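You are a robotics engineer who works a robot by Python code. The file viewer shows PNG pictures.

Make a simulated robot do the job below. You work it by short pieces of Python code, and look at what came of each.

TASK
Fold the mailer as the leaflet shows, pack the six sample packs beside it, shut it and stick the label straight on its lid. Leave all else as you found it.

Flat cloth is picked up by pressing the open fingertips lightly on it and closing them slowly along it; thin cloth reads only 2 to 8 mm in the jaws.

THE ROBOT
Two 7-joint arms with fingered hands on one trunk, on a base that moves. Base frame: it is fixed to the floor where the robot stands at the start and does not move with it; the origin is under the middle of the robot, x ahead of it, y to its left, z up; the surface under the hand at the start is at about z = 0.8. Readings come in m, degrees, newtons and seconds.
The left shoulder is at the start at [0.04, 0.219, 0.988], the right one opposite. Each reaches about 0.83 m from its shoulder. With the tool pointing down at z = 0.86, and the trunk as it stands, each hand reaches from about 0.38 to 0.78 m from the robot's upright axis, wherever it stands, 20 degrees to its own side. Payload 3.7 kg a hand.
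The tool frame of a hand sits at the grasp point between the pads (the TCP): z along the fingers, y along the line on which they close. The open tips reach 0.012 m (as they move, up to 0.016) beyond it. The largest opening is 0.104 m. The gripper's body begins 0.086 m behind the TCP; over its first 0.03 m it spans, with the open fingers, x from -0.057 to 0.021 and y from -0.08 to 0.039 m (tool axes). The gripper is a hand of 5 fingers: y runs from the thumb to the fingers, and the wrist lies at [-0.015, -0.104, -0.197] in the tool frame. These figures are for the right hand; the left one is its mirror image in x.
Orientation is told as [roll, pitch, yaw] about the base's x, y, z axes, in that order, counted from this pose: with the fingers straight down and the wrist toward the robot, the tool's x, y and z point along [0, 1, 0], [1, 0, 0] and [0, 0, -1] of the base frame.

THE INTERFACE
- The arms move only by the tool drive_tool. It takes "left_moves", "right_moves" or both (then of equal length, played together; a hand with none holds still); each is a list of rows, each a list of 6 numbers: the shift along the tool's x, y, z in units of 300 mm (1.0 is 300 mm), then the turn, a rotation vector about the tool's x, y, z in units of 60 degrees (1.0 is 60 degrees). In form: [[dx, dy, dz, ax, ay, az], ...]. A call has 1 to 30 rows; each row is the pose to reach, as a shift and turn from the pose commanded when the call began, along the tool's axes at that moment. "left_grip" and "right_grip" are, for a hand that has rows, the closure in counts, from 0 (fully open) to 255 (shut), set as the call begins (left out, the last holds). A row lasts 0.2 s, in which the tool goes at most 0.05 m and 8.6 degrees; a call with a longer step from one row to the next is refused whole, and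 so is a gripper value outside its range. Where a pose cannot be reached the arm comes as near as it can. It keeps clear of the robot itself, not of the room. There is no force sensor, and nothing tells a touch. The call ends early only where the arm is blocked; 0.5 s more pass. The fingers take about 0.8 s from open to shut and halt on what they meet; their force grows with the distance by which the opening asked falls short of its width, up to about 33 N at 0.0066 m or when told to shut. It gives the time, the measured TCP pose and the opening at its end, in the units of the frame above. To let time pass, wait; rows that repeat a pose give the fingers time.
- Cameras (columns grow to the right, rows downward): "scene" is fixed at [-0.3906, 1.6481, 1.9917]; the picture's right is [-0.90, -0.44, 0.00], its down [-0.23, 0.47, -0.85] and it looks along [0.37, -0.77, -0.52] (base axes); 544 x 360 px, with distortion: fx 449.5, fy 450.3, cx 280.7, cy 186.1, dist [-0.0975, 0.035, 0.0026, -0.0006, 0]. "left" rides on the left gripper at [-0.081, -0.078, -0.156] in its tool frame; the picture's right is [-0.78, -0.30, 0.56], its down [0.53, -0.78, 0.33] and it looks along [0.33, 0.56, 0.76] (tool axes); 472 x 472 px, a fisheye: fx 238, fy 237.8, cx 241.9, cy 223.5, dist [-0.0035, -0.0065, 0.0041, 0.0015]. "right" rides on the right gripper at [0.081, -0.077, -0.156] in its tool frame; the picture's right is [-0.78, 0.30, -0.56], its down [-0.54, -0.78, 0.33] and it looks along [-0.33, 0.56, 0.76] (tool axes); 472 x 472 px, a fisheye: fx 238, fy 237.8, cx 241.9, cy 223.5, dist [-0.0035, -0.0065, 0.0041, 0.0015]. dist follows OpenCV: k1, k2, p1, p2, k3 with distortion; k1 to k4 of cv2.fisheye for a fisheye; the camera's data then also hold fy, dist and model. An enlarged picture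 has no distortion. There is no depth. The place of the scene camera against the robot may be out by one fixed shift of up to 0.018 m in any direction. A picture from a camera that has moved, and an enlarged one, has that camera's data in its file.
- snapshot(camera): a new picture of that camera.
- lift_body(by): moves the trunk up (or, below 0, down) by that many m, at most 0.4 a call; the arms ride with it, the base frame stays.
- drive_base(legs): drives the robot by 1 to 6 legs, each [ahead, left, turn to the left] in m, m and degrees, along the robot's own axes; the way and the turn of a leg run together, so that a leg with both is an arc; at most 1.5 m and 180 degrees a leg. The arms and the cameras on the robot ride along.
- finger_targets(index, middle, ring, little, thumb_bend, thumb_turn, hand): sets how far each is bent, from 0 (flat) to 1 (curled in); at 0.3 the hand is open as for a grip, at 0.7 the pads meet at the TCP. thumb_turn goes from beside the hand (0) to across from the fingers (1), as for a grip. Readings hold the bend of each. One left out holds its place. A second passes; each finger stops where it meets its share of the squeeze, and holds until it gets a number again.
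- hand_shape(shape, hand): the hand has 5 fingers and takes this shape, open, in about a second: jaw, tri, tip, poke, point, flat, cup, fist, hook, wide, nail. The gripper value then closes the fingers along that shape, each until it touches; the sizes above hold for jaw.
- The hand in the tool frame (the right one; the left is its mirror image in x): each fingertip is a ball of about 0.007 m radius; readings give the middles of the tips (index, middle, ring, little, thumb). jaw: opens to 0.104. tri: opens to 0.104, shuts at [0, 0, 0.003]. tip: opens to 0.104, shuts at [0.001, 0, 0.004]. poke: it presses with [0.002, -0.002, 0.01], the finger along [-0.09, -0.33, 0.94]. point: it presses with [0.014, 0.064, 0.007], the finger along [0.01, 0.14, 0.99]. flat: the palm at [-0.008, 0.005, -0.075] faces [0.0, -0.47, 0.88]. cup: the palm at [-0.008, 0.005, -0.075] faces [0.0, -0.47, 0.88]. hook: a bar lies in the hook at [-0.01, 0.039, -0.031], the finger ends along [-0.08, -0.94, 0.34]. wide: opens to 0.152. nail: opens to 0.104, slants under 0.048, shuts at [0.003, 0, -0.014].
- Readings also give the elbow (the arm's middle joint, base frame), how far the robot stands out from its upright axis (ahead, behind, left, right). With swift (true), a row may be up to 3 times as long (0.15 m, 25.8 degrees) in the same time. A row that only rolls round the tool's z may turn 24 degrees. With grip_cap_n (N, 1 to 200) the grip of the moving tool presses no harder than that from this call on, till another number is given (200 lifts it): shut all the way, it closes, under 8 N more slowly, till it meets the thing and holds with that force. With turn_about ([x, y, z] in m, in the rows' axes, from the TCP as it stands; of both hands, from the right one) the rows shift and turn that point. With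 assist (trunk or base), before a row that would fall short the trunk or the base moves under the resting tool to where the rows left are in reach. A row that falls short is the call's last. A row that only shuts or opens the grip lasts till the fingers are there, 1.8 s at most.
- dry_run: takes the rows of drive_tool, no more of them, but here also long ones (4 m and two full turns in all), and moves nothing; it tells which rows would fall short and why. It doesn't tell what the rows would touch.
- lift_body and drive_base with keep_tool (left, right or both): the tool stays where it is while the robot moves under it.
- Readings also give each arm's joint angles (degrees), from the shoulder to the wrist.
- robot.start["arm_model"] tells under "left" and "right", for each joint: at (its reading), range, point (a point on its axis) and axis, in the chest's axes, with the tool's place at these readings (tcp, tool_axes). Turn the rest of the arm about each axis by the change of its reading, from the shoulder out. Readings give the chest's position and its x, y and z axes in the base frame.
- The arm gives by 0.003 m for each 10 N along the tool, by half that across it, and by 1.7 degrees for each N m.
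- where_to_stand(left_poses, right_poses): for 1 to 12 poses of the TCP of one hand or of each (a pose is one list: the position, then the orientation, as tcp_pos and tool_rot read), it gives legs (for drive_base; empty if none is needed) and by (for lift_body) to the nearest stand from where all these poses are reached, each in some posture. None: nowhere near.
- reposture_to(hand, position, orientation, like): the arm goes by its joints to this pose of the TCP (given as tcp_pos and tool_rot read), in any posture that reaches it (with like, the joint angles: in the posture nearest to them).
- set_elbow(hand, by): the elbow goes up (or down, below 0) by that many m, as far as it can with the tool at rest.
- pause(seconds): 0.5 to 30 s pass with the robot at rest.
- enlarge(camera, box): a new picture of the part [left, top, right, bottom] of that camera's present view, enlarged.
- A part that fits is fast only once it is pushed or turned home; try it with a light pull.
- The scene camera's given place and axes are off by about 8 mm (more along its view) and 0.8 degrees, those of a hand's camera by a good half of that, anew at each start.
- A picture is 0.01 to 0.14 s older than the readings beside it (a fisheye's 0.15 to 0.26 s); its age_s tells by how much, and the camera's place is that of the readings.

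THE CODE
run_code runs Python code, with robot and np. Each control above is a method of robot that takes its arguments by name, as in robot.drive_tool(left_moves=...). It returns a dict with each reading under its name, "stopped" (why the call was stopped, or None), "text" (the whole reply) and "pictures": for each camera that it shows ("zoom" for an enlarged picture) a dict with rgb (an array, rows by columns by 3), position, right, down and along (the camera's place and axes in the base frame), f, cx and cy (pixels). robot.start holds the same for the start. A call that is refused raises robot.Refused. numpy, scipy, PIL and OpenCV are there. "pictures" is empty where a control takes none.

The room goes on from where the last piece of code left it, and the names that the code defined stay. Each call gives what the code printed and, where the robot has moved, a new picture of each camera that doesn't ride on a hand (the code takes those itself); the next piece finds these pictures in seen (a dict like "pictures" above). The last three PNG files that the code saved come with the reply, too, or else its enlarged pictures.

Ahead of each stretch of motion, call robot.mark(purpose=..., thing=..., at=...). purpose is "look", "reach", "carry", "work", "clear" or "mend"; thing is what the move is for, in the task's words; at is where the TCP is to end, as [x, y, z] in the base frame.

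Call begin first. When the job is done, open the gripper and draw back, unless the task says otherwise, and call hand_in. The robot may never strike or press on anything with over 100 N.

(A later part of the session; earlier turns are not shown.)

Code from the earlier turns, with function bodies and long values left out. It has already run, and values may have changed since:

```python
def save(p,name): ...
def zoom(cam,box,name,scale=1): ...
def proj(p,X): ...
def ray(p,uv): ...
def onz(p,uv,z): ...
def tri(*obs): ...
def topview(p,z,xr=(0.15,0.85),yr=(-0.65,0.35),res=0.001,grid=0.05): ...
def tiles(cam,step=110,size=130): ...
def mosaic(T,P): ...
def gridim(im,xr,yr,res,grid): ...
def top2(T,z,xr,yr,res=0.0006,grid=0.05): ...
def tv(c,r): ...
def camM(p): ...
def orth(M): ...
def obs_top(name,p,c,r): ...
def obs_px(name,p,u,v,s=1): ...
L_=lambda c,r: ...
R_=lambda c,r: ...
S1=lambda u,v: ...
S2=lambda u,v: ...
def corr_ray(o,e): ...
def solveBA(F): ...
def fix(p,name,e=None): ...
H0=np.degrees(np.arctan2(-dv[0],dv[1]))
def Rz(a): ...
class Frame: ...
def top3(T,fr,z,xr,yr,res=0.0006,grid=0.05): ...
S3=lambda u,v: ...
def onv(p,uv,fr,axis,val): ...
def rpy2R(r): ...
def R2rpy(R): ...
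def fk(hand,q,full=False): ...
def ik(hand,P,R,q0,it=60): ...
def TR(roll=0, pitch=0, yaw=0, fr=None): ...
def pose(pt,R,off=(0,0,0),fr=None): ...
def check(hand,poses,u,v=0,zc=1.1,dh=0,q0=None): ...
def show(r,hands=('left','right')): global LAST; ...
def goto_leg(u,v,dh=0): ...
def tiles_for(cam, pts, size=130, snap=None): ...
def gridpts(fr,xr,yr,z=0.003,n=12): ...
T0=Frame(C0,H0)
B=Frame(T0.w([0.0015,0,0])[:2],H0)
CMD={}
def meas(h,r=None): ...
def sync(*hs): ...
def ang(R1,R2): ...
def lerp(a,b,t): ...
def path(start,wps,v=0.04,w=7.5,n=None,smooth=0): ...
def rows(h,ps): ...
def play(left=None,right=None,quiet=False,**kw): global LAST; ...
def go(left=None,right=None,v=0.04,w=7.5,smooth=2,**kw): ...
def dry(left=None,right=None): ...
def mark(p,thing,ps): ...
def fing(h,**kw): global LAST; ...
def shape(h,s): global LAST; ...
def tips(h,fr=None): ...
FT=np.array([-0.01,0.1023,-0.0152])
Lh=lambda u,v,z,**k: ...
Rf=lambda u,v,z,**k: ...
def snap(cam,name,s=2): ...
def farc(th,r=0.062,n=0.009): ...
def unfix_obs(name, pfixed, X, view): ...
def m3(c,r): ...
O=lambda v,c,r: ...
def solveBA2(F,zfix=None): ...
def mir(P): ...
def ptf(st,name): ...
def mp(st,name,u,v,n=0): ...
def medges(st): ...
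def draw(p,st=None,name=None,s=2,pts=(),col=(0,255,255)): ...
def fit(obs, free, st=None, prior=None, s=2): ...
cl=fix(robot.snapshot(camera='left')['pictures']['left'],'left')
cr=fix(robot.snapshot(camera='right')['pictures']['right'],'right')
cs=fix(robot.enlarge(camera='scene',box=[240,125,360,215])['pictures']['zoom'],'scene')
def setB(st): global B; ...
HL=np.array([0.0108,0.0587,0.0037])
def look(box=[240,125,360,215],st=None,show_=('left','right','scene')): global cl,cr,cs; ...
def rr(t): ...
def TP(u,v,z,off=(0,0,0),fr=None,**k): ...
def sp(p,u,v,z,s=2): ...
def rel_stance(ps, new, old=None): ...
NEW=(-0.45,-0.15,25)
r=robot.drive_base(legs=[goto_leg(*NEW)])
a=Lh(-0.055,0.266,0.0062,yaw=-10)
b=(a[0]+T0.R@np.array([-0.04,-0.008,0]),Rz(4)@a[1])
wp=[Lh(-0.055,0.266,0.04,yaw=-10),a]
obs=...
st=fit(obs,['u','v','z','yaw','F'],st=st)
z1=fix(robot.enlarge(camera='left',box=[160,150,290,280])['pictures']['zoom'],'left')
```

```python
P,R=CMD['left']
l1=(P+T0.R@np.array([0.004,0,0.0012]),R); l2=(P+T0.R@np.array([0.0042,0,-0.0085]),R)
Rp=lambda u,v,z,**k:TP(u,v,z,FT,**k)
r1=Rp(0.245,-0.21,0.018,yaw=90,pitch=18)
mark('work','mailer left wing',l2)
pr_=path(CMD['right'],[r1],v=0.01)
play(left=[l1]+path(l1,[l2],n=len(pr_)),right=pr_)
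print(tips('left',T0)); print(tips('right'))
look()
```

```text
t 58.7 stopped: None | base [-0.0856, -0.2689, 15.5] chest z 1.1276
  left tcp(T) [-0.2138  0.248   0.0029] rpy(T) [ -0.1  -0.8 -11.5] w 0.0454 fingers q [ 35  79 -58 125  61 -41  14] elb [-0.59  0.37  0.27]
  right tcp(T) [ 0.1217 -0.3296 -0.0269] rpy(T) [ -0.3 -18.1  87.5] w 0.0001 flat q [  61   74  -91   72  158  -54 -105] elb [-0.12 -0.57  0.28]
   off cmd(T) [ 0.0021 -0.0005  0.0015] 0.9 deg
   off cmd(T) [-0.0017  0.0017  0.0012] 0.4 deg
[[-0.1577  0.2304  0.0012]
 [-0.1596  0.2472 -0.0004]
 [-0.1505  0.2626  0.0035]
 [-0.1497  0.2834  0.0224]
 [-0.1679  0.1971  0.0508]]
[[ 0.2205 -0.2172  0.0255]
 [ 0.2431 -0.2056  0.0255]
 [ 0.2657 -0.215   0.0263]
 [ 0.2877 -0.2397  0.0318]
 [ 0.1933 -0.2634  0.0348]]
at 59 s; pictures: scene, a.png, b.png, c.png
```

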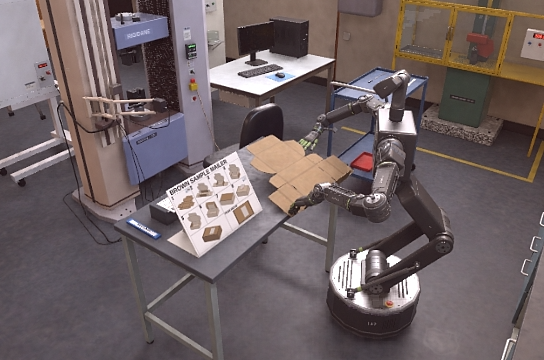

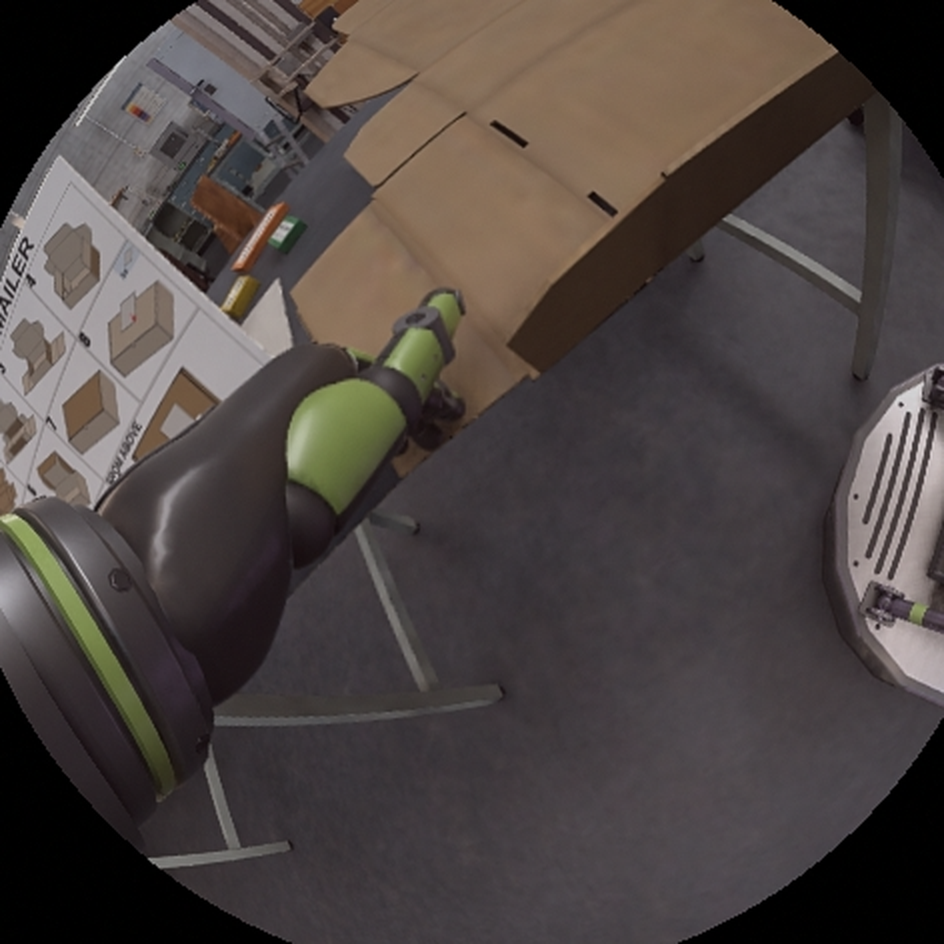

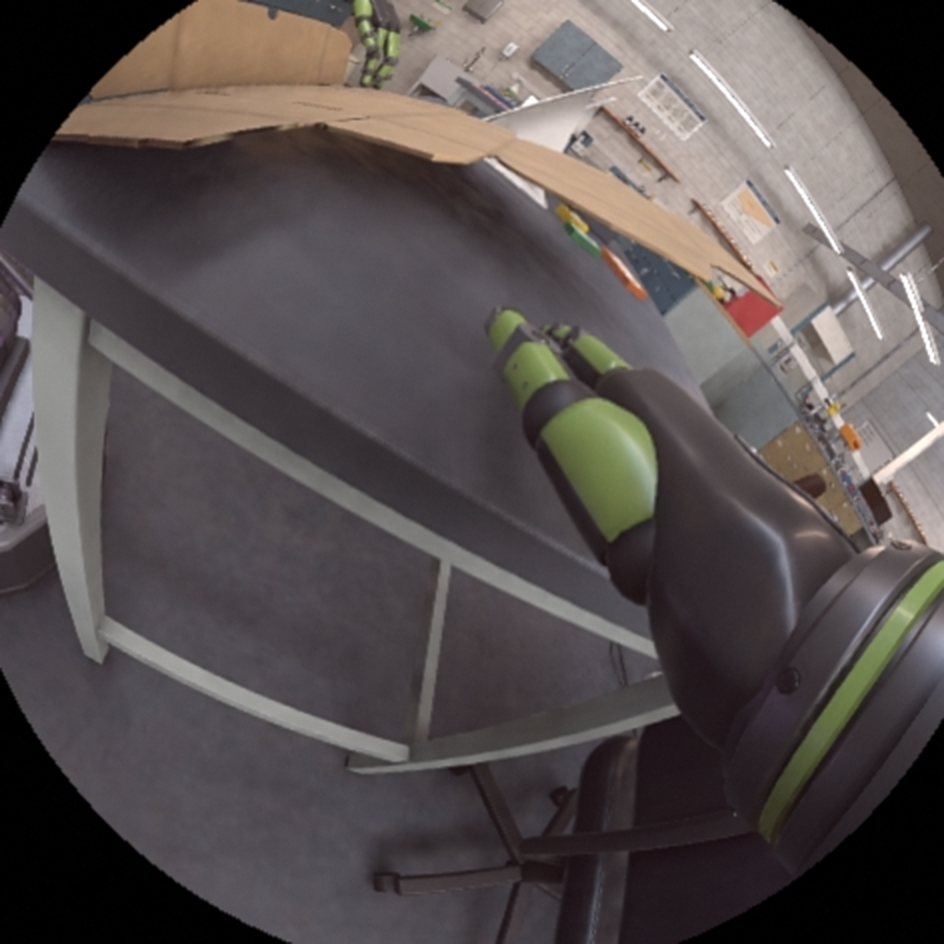

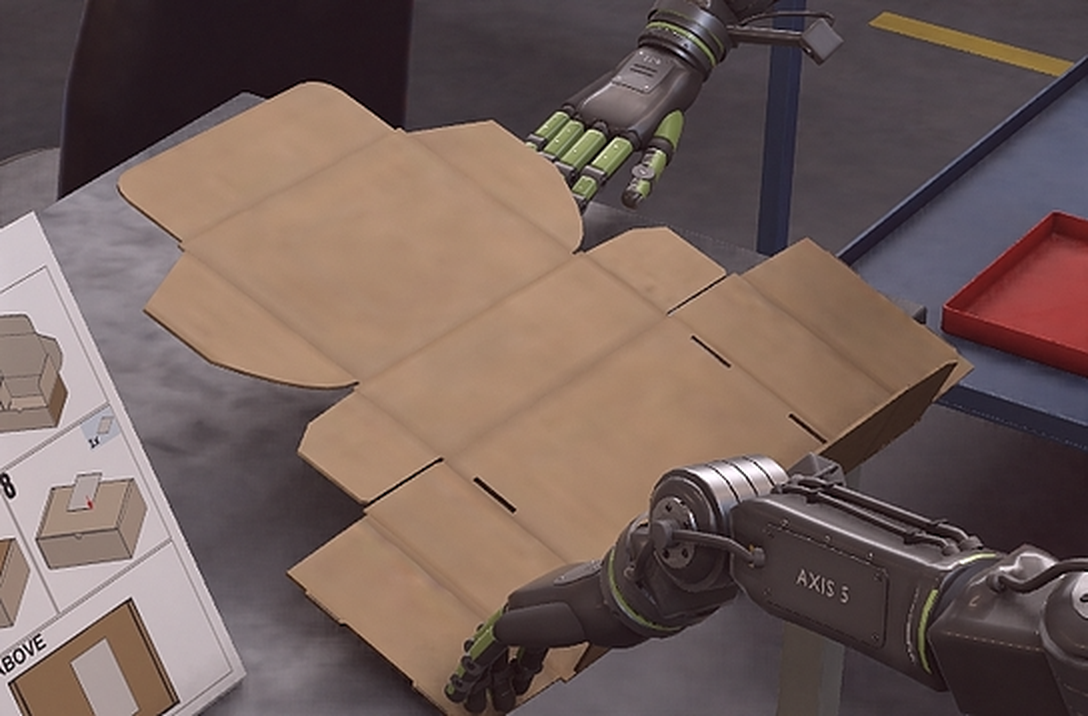

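```python
FT=np.array([-0.0109,0.1043,-0.0172]); TH=np.array([0.0464,0.0527,-0.0455])
Rt=lambda u,v,z,**k:TP(u,v,z,TH,**k)
r2=Rt(0.19,-0.105,0.025,yaw=90,pitch=22)
mark('reach','mailer back wall',r2)
go(right=[r2],v=0.03)
P,R=CMD['left']
hold=Lh(0.0,0.06,0.03,yaw=-15,pitch=0)
wp=[(P+[0,0,0.006],R),(P+[0,0,0.012],R)]
mark('reach','mailer base',hold)
go(left=wp,v=0.004,smooth=0,quiet=True)
go(left=[(P+T0.R@np.array([0.02,0.0,0.05]),R),Lh(-0.01,0.22,0.09,yaw=-12),Lh(0.0,0.08,0.08,yaw=-15),Lh(0.0,0.06,0.04,yaw=-15)],v=0.035)
print(tips('left'),tips('right'))
look(box=[235,110,355,200])
```

```text
t 60.5 stopped: None | base [-0.0856, -0.2689, 15.5] chest z 1.1298
  right tcp(T) [ 0.1317 -0.165  -0.038 ] rpy(T) [ -0.2 -21.9  87.4] w 0.0001 flat q [ 52  57 -73  74 141 -42 -87] elb [-0.08 -0.5   0.22]
   off cmd(T) [-0.0015  0.0008 -0.0011] 0.3 deg
t 64.7 stopped: None | base [-0.0856, -0.2689, 15.5] chest z 1.1296
  left tcp(T) [-0.1501  0.05    0.0433] rpy(T) [ -0.2   0.1 -18. ] w 0.0454 fingers q [ 48  42 -65 134  41 -77  38] elb [-0.42  0.32  0.17]
   off cmd(T) [ 0.002  -0.0004 -0.0004] 0.2 deg
[[-0.0026  0.0433  0.0407]
 [-0.0038  0.0612  0.0389]
 [ 0.0082  0.0756  0.0428]
 [ 0.009   0.0957  0.0618]
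 [-0.0141  0.0107  0.0904]] [[ 0.2229 -0.0562  0.0214]
 [ 0.2455 -0.0448  0.0222]
 [ 0.268  -0.0542  0.0224]
 [ 0.29   -0.0792  0.0261]
 [ 0.1956 -0.103   0.0275]]
at 65 s; pictures: scene, a.png, b.png, c.png
```

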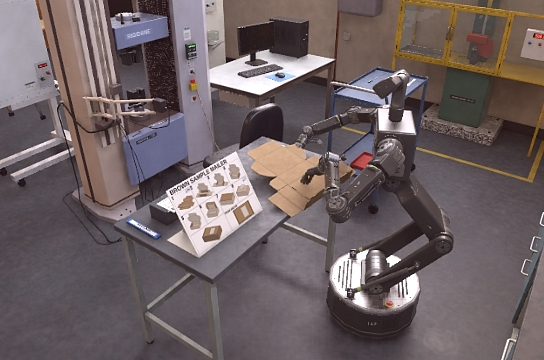

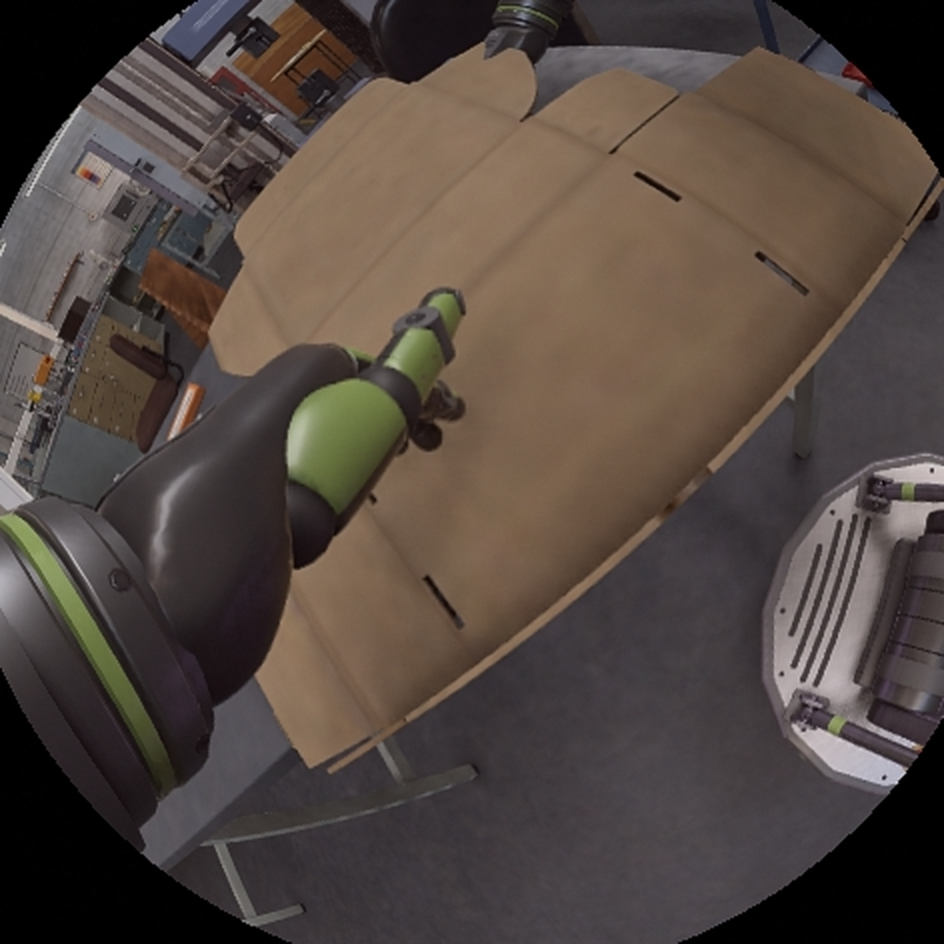

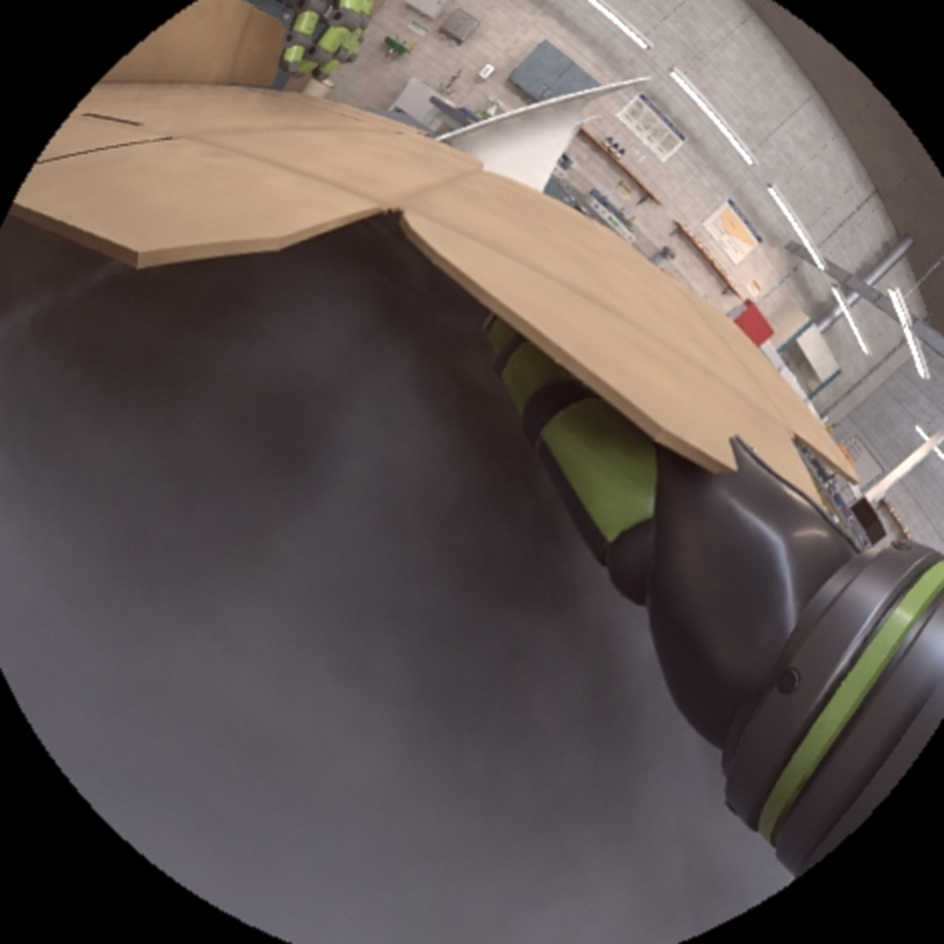

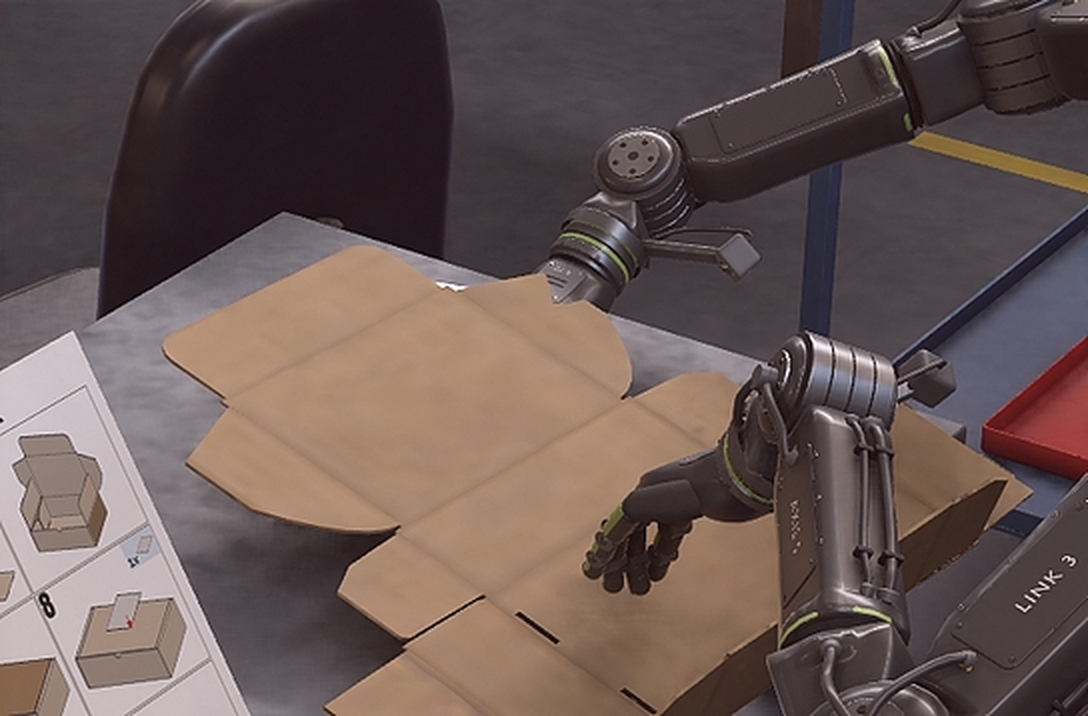

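```python
hold=Lh(0.012,0.005,-0.002,yaw=-25)
mark('work','mailer base',hold)
go(left=[Lh(0.012,0.005,0.028,yaw=-25),Lh(0.012,0.005,0.014,yaw=-25)],v=0.02,quiet=True,smooth=1)
go(left=[hold],v=0.006)
print(tips('left'),tips('right'))
look(box=[235,110,355,200],st=dict(st,K=15,lid=5))
```

```text
t 66.9 stopped: None | base [-0.0856, -0.2688, 15.5] chest z 1.1288
  left tcp(T) [-0.1368  0.0051  0.0096] rpy(T) [  0.3  -1.8 -27.8] w 0.0454 fingers q [ 47  36 -71 128  38 -70  31] elb [-0.4   0.3   0.15]
   off cmd(T) [0.0039 0.     0.0079] 1.8 deg
[[ 0.0086 -0.0099  0.0089]
 [ 0.0109  0.0092  0.0081]
 [ 0.0248  0.0201  0.0113]
 [ 0.0283  0.0399  0.0304]
 [-0.0099 -0.0398  0.0582]] [[ 0.2222 -0.0561  0.021 ]
 [ 0.2448 -0.0447  0.0218]
 [ 0.2674 -0.054   0.022 ]
 [ 0.2894 -0.079   0.0257]
 [ 0.195  -0.1029  0.0271]]
at 67 s; pictures: scene, a.png, b.png, c.png
```

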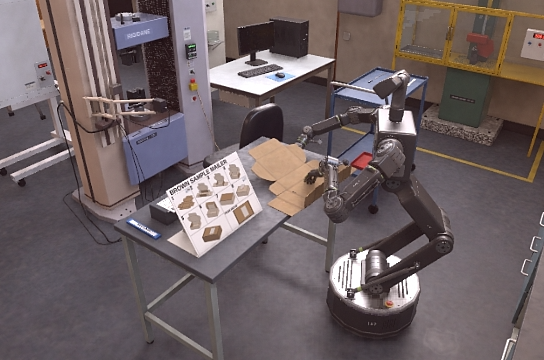

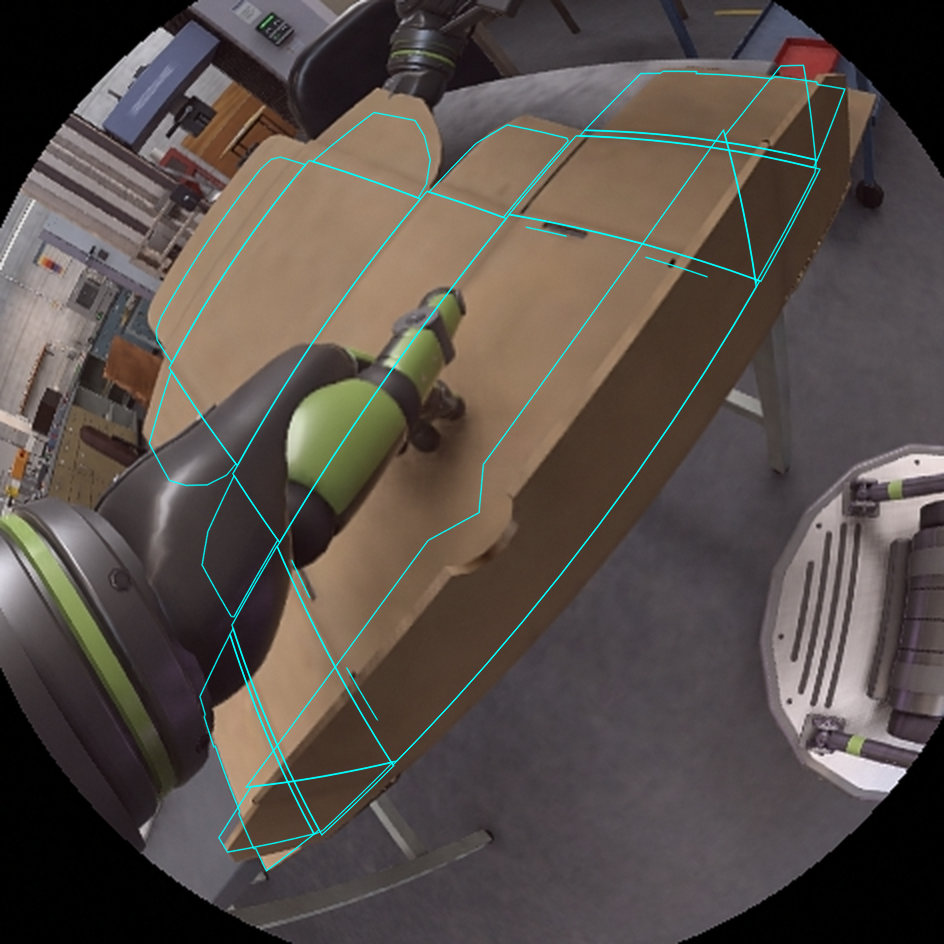

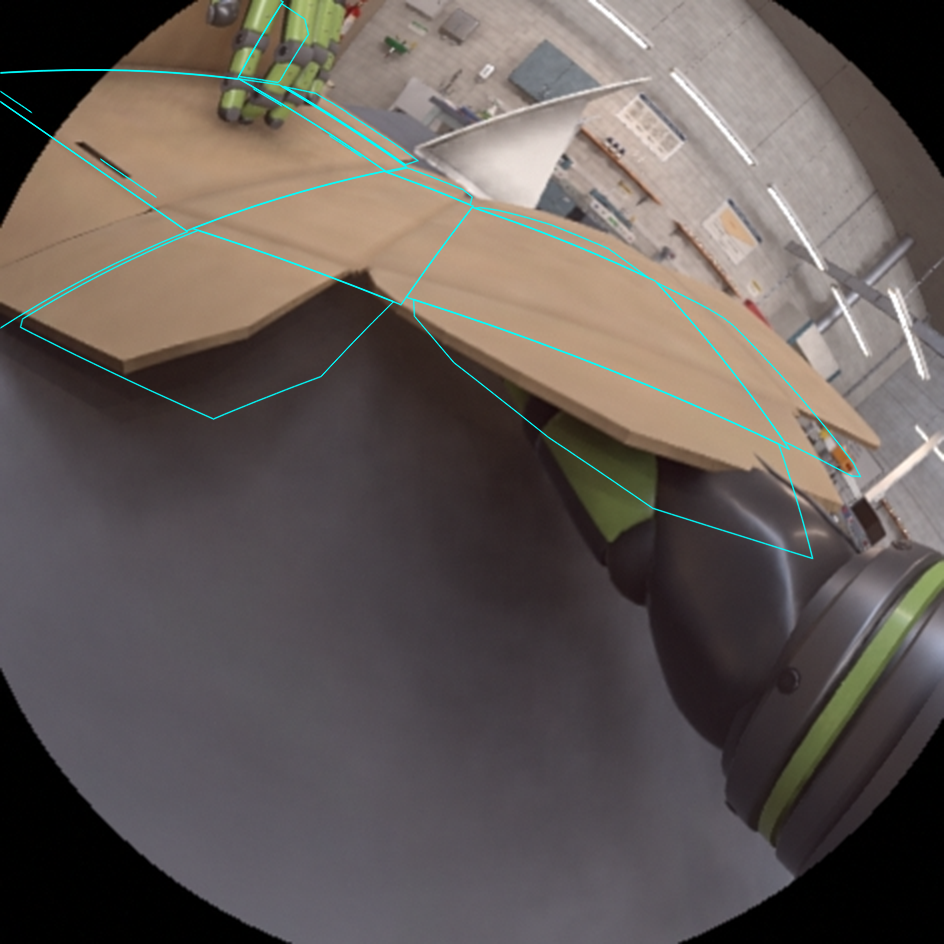

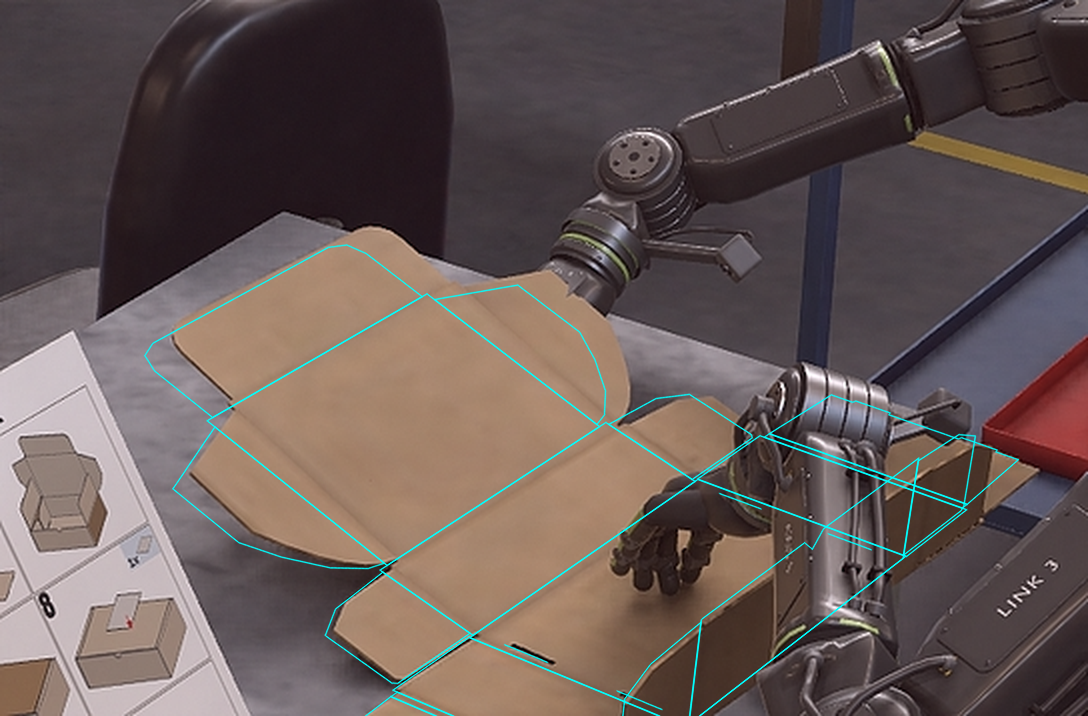

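```python
obs=[(cl,(545,225),'base',0.06,-0.122),(cl,(586,234),'base',0.0263,-0.122),(cl,(313,598),'base',0.0263,0.122),(cl,(443,568),'F',-0.159,0.011),(cl,(511,496),'F',-0.159,-0.011),(cl,(254,802),'F',-0.159,0.1255),(cl,(764,143),'F',-0.159,-0.1255),(cl,(876,96),'IR',-0.0755,-0.289),
(cr,(78,143),'base',0.0263,-0.122),(cr,(131,178),'base',0.06,-0.122),(cr,(126,366),'eKR',0.1415,-0.2026),(cr,(248,333),'eKR',0.1535,-0.178),(cr,(366,272),'K',0.1595,-0.12),
(cs,(511,645),'base',0.06,0.122),(cs,(553,662),'base',0.0263,0.122),(cs,(334,630),'eKL',0.1415,0.2026),(cs,(190,471),'flL',0.288,0.186),(cs,(229,407),'lid',0.319,0.118),(cs,(443,286),'lid',0.319,-0.118)]
st=fit(obs,['u','v','z','yaw','F','K','lid'],st=dict(st,K=15,lid=3)); setB(st); print(tips('left'),tips('right'))
def karc(th,r,n=0.009):
    t=np.radians(th); return (0.082+r*np.cos(t)+n*np.sin(t),0.001+r*np.sin(t)-n*np.cos(t))
def kpose(th):
    r=np.interp(th,[20,70,105,135],[0.112,0.108,0.072,0.066]); u,z=karc(th,r,0.010)
    return Rt(u,-0.095,z,yaw=np.interp(th,[20,60,110,135],[92,103,103,95]),pitch=np.interp(th,[20,70,110,135],[22,20,5,5]))
KW=[kpose(t) for t in range(24,133,6)]
dry(right=KW)
draw(cs,st,'a.png');
```

```text
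{'u': '-0.1045+-0.0004', 'v': '-0.0181+-0.0004', 'z': '0.0026+-0.0004', 'yaw': '-4.8+-0.1', 'F': '85.3+-0.5', 'K': '17.7+-0.6', 'lid': '3.4+-0.9'}
res mm [1.3 1.5 0.8 0.9 1.1 1.6 1.2 1.6 1.3 1.8 1.2 1.5 1.6 1.3 1.3 1.2 3.2 2.1 7.3]
[[ 0.0173 -0.008   0.0089]
 [ 0.019   0.0112  0.0081]
 [ 0.0324  0.0225  0.0113]
 [ 0.0353  0.0424  0.0304]
 [-0.0001 -0.0386  0.0582]] [[ 0.2323 -0.047   0.021 ]
 [ 0.2546 -0.0348  0.0218]
 [ 0.2774 -0.0434  0.022 ]
 [ 0.3003 -0.0676  0.0257]
 [ 0.2067 -0.0947  0.0271]]
every row is in reach
right fingertips at the last pose, as now bent (base frame): [[0.337, -0.258, 0.842], [0.362, -0.25, 0.839], [0.382, -0.263, 0.842], [0.401, -0.289, 0.852], [0.304, -0.296, 0.861]]
at 67 s; pictures: scene, a.png
```

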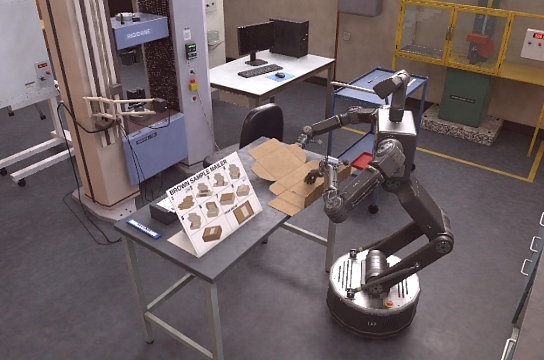

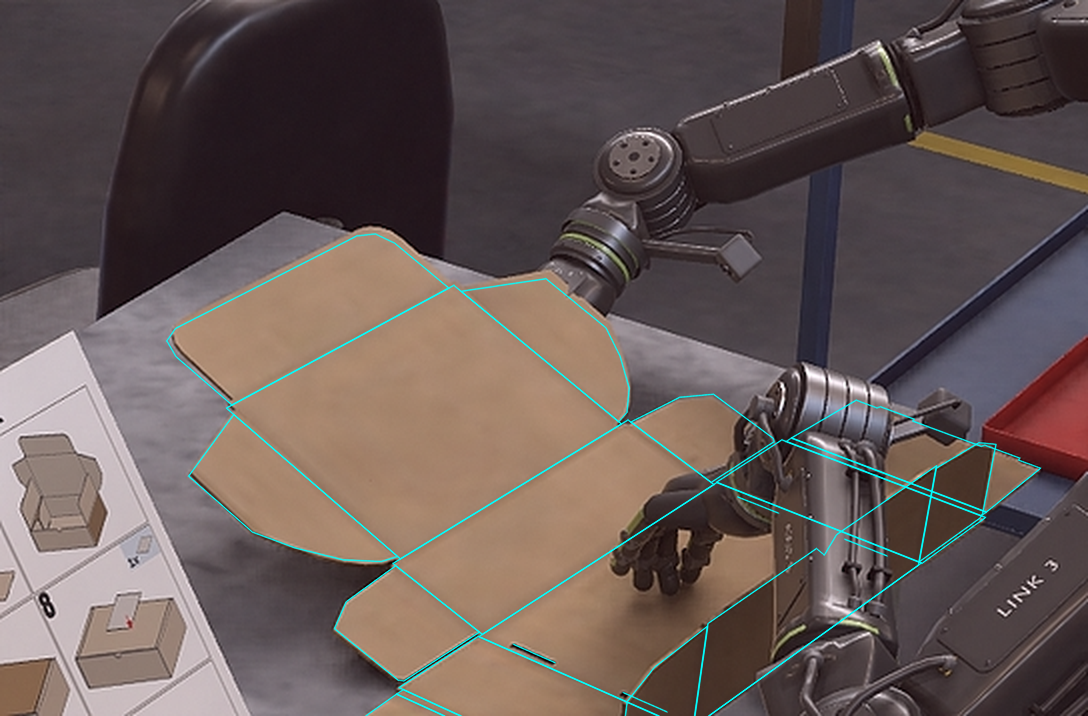

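```python
P,R=CMD['left']; tip=P+R@HL
R2=TR(fr=B,yaw=-5,pitch=6); hold=(tip-R2@HL+[0,0,-0.001],R2)
KW=[kpose(t) for t in range(24,103,6)]
mark('work','mailer back wall',KW[-1])
pr_=path(CMD['right'],KW,v=0.014)
pl_=[(tip+[0,0,-0.001]-lerp((P,R),hold,t)[1]@HL,lerp((P,R),hold,t)[1]) for t in np.linspace(0,1,7)[1:]]
play(left=pl_,right=pr_)
print(tips('left'),tips('right'))
look(box=[235,90,370,200],st=dict(st,K=102,lid=0))
```

```text
t 69.9 stopped: None | base [-0.0856, -0.2689, 15.5] chest z 1.1257
  left tcp(T) [-0.1415 -0.0123  0.003 ] rpy(T) [ -0.1  -8.  -10.1] w 0.0454 fingers q [ 37  30 -72 133  12 -80  50] elb [-0.41  0.27  0.1 ]
  right tcp(T) [ 0.0157 -0.1565  0.0249] rpy(T) [ 0.3 -8.4 97.7] w 0.0001 flat q [ 70  68 -88 107 112 -42 -51] elb [-0.08 -0.54  0.28]
   off cmd(T) [0.002  0.0012 0.0085] 2.0 deg
   off cmd(T) [-0.0002  0.0015  0.0008] 0.6 deg
[[ 0.02   -0.0087  0.0087]
 [ 0.0158  0.0105  0.0077]
 [ 0.0249  0.025   0.0111]
 [ 0.0196  0.0451  0.0293]
 [ 0.0074 -0.0423  0.0575]] [[ 0.0999 -0.041   0.0625]
 [ 0.1196 -0.0251  0.0604]
 [ 0.1436 -0.0292  0.0626]
 [ 0.1702 -0.0474  0.0719]
 [ 0.0806 -0.0877  0.0794]]
at 70 s; pictures: scene, a.png, b.png, c.png
```

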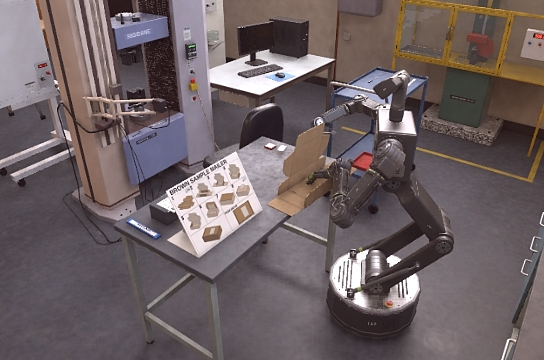

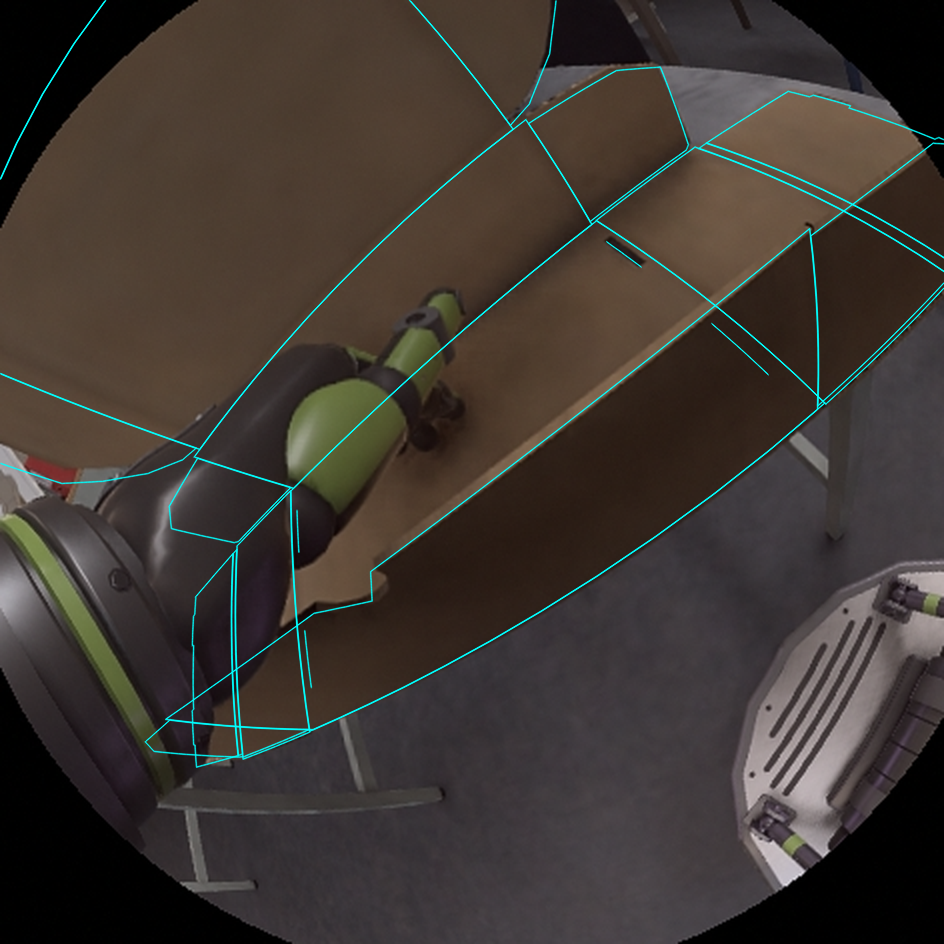

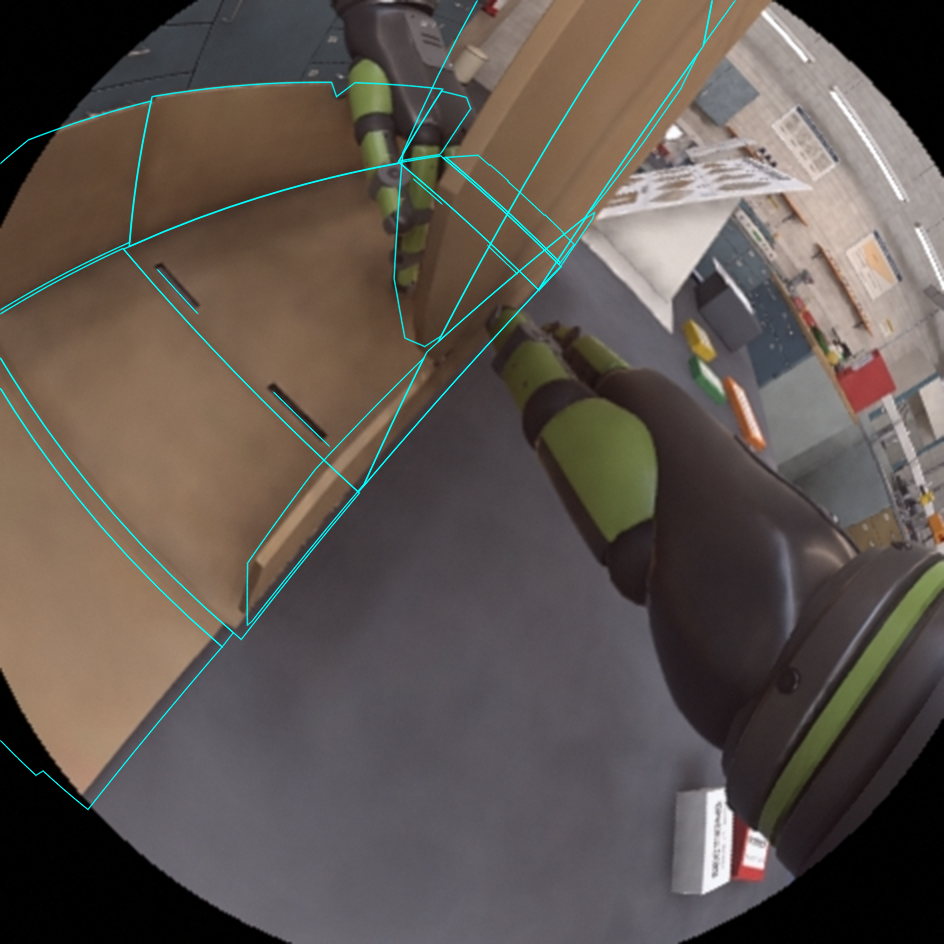

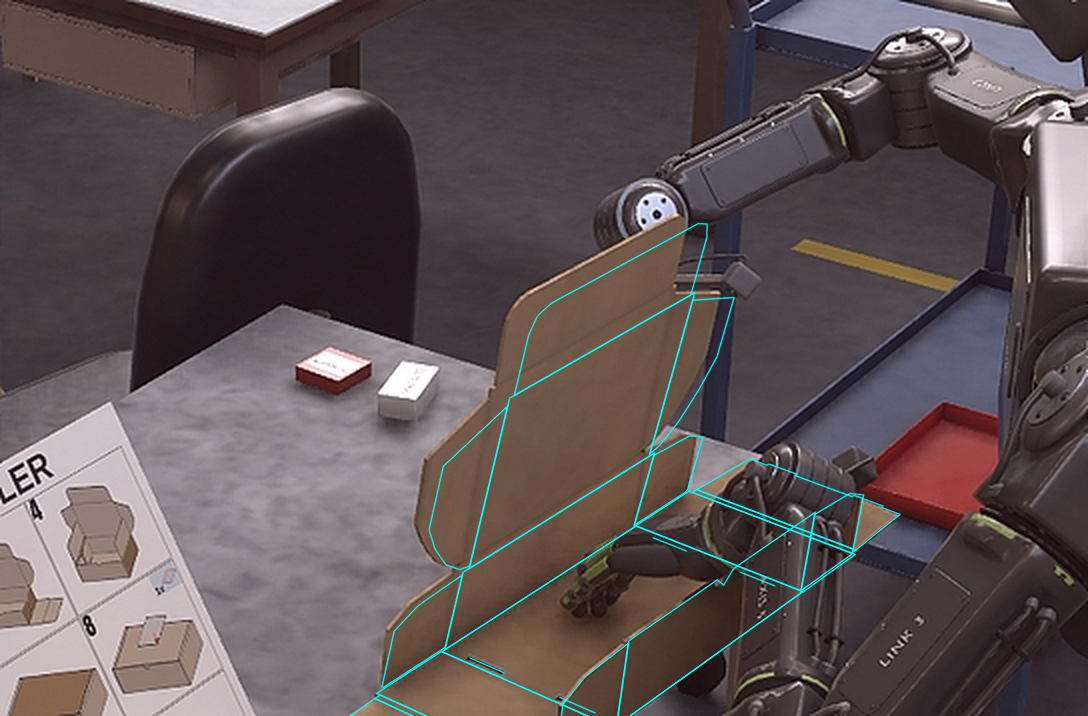

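```python
KW=[kpose(t) for t in range(108,134,5)]
mark('work','mailer back wall',KW[-1])
go(right=KW,v=0.01,smooth=0)
print(tips('left'),tips('right'))
look(box=[250,110,370,200],st=dict(st,K=130,lid=3))
```

```text
t 71.3 stopped: None | base [-0.0856, -0.2689, 15.5] chest z 1.1257
  right tcp(T) [-0.0238 -0.1633  0.0086] rpy(T) [ 0.2 -5.1 90.7] w 0.0001 flat q [ 70  71 -93 118  92 -35 -27] elb [-0.1  -0.55  0.28]
   off cmd(T) [-0.0023  0.0011  0.0021] 0.2 deg
[[ 0.0198 -0.0089  0.0087]
 [ 0.0156  0.0104  0.0077]
 [ 0.0247  0.0248  0.0111]
 [ 0.0194  0.0449  0.0294]
 [ 0.0072 -0.0426  0.0574]] [[ 0.0717 -0.0459  0.0409]
 [ 0.0932 -0.0327  0.0382]
 [ 0.1165 -0.0395  0.0409]
 [ 0.1405 -0.0602  0.0516]
 [ 0.0472 -0.0889  0.0606]]
at 71 s; pictures: scene, a.png, b.png, c.png
```

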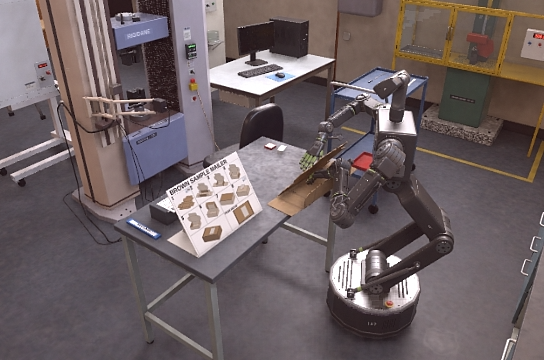

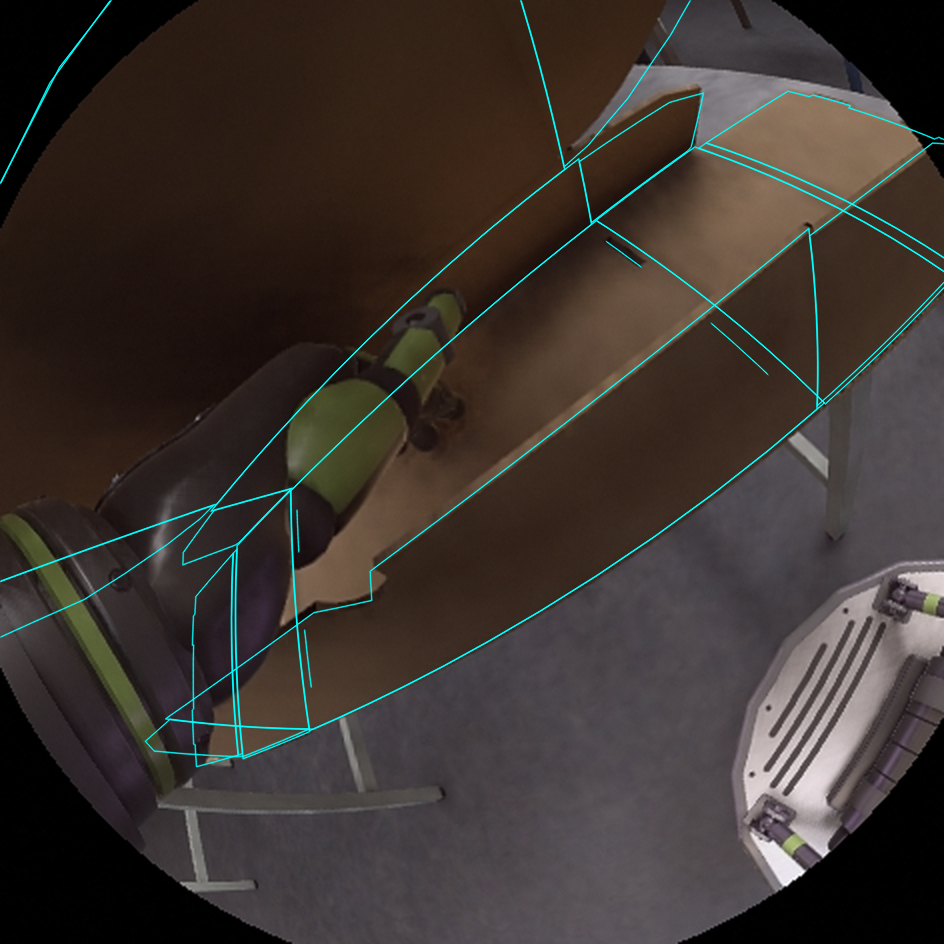

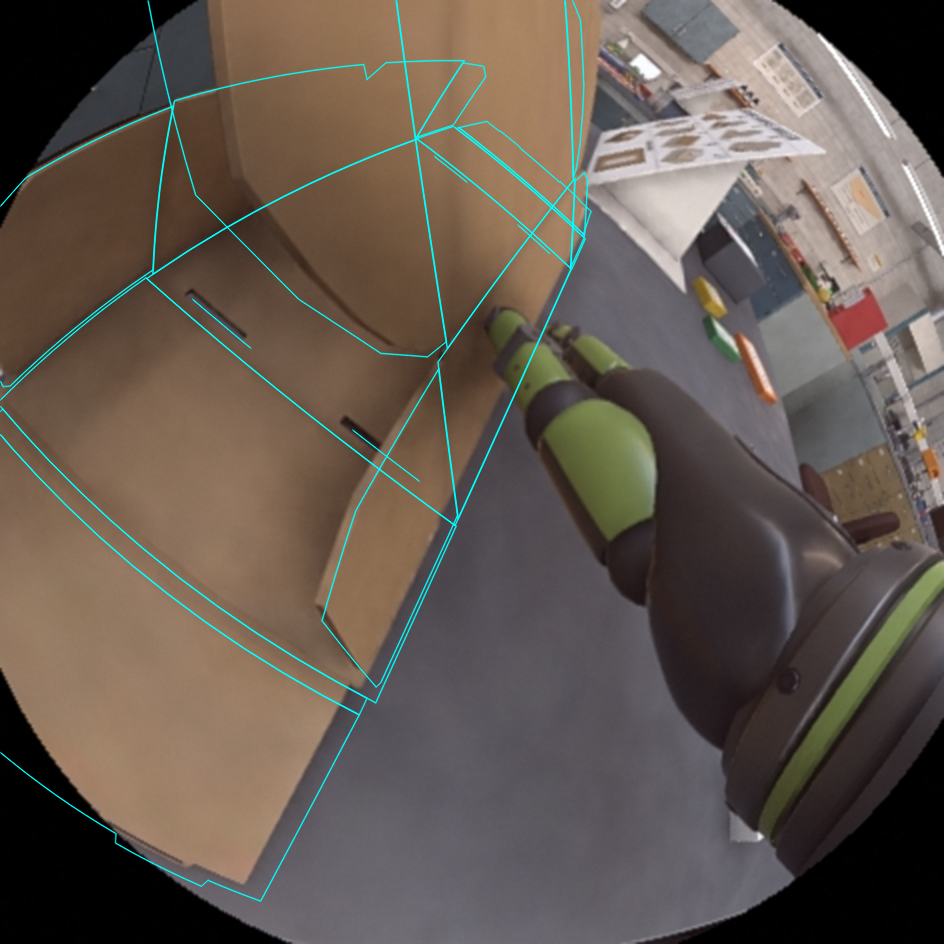

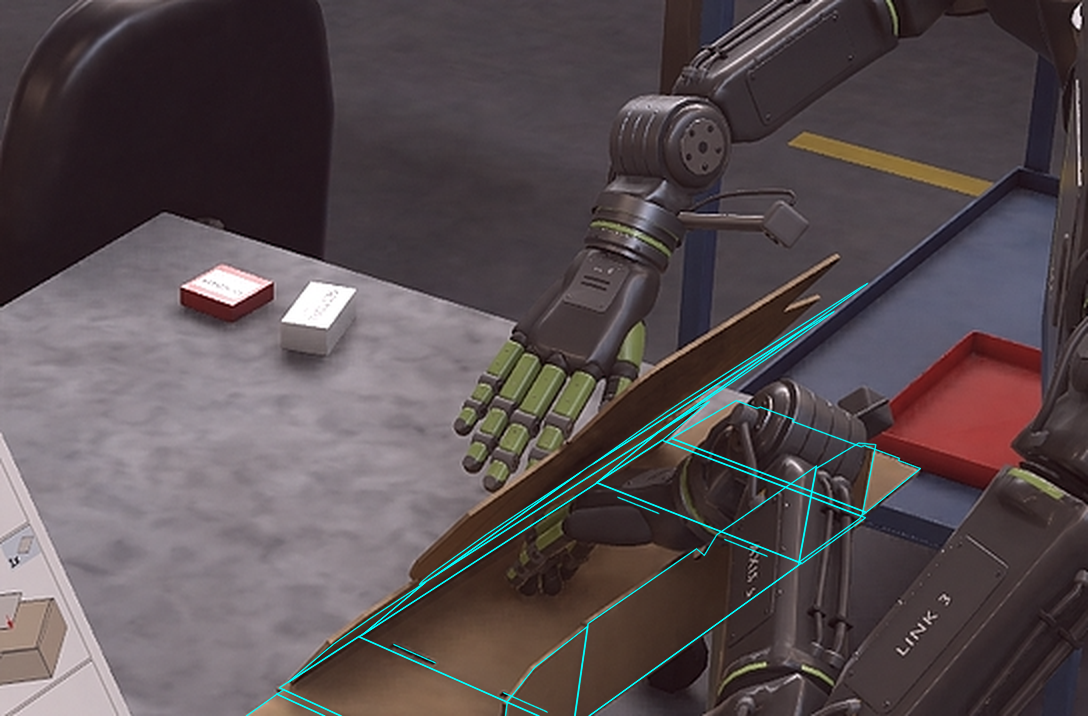

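```python
KW=[kpose(137),kpose(142)]
mark('work','mailer back wall',KW[-1])
P=path(CMD['right'],KW,v=0.006); play(right=P+[P[-1]])
c1=fix(robot.snapshot(camera='right')['pictures']['right'],'right')
back=[Rt(0.075,-0.095,0.072,yaw=98,pitch=5),Rt(0.108,-0.10,0.075,yaw=100,pitch=3),Rt(0.125,-0.17,0.075,yaw=98,pitch=0),Rt(0.11,-0.29,0.085,yaw=90,pitch=-5)]
mark('clear','mailer back wall',back[-1])
go(right=back,v=0.025,smooth=1)
look(box=[235,90,370,200],st=dict(st,K=90,lid=0))
```

```text
t 72.4 stopped: None | base [-0.0856, -0.2689, 15.5] chest z 1.1296
  right tcp(T) [-0.0307 -0.1618  0.0042] rpy(T) [ 0.6 -5.8 89.7] w 0.0001 flat q [ 69  71 -95 119  90 -32 -25] elb [-0.1  -0.55  0.28]
   off cmd(T) [-0.0007  0.0025  0.0046] 1.1 deg
t 75.7 stopped: None | base [-0.0856, -0.2689, 15.5] chest z 1.1296
  right tcp(T) [ 0.0216 -0.3755  0.0457] rpy(T) [-0.2  4.9 85.2] w 0.0001 flat q [ 68  96 -85 110 114 -54 -59] elb [-0.2  -0.62  0.33]
   off cmd(T) [-0.0005  0.0011  0.0014] 0.2 deg
at 76 s; pictures: scene, a.png, b.png, c.png
```

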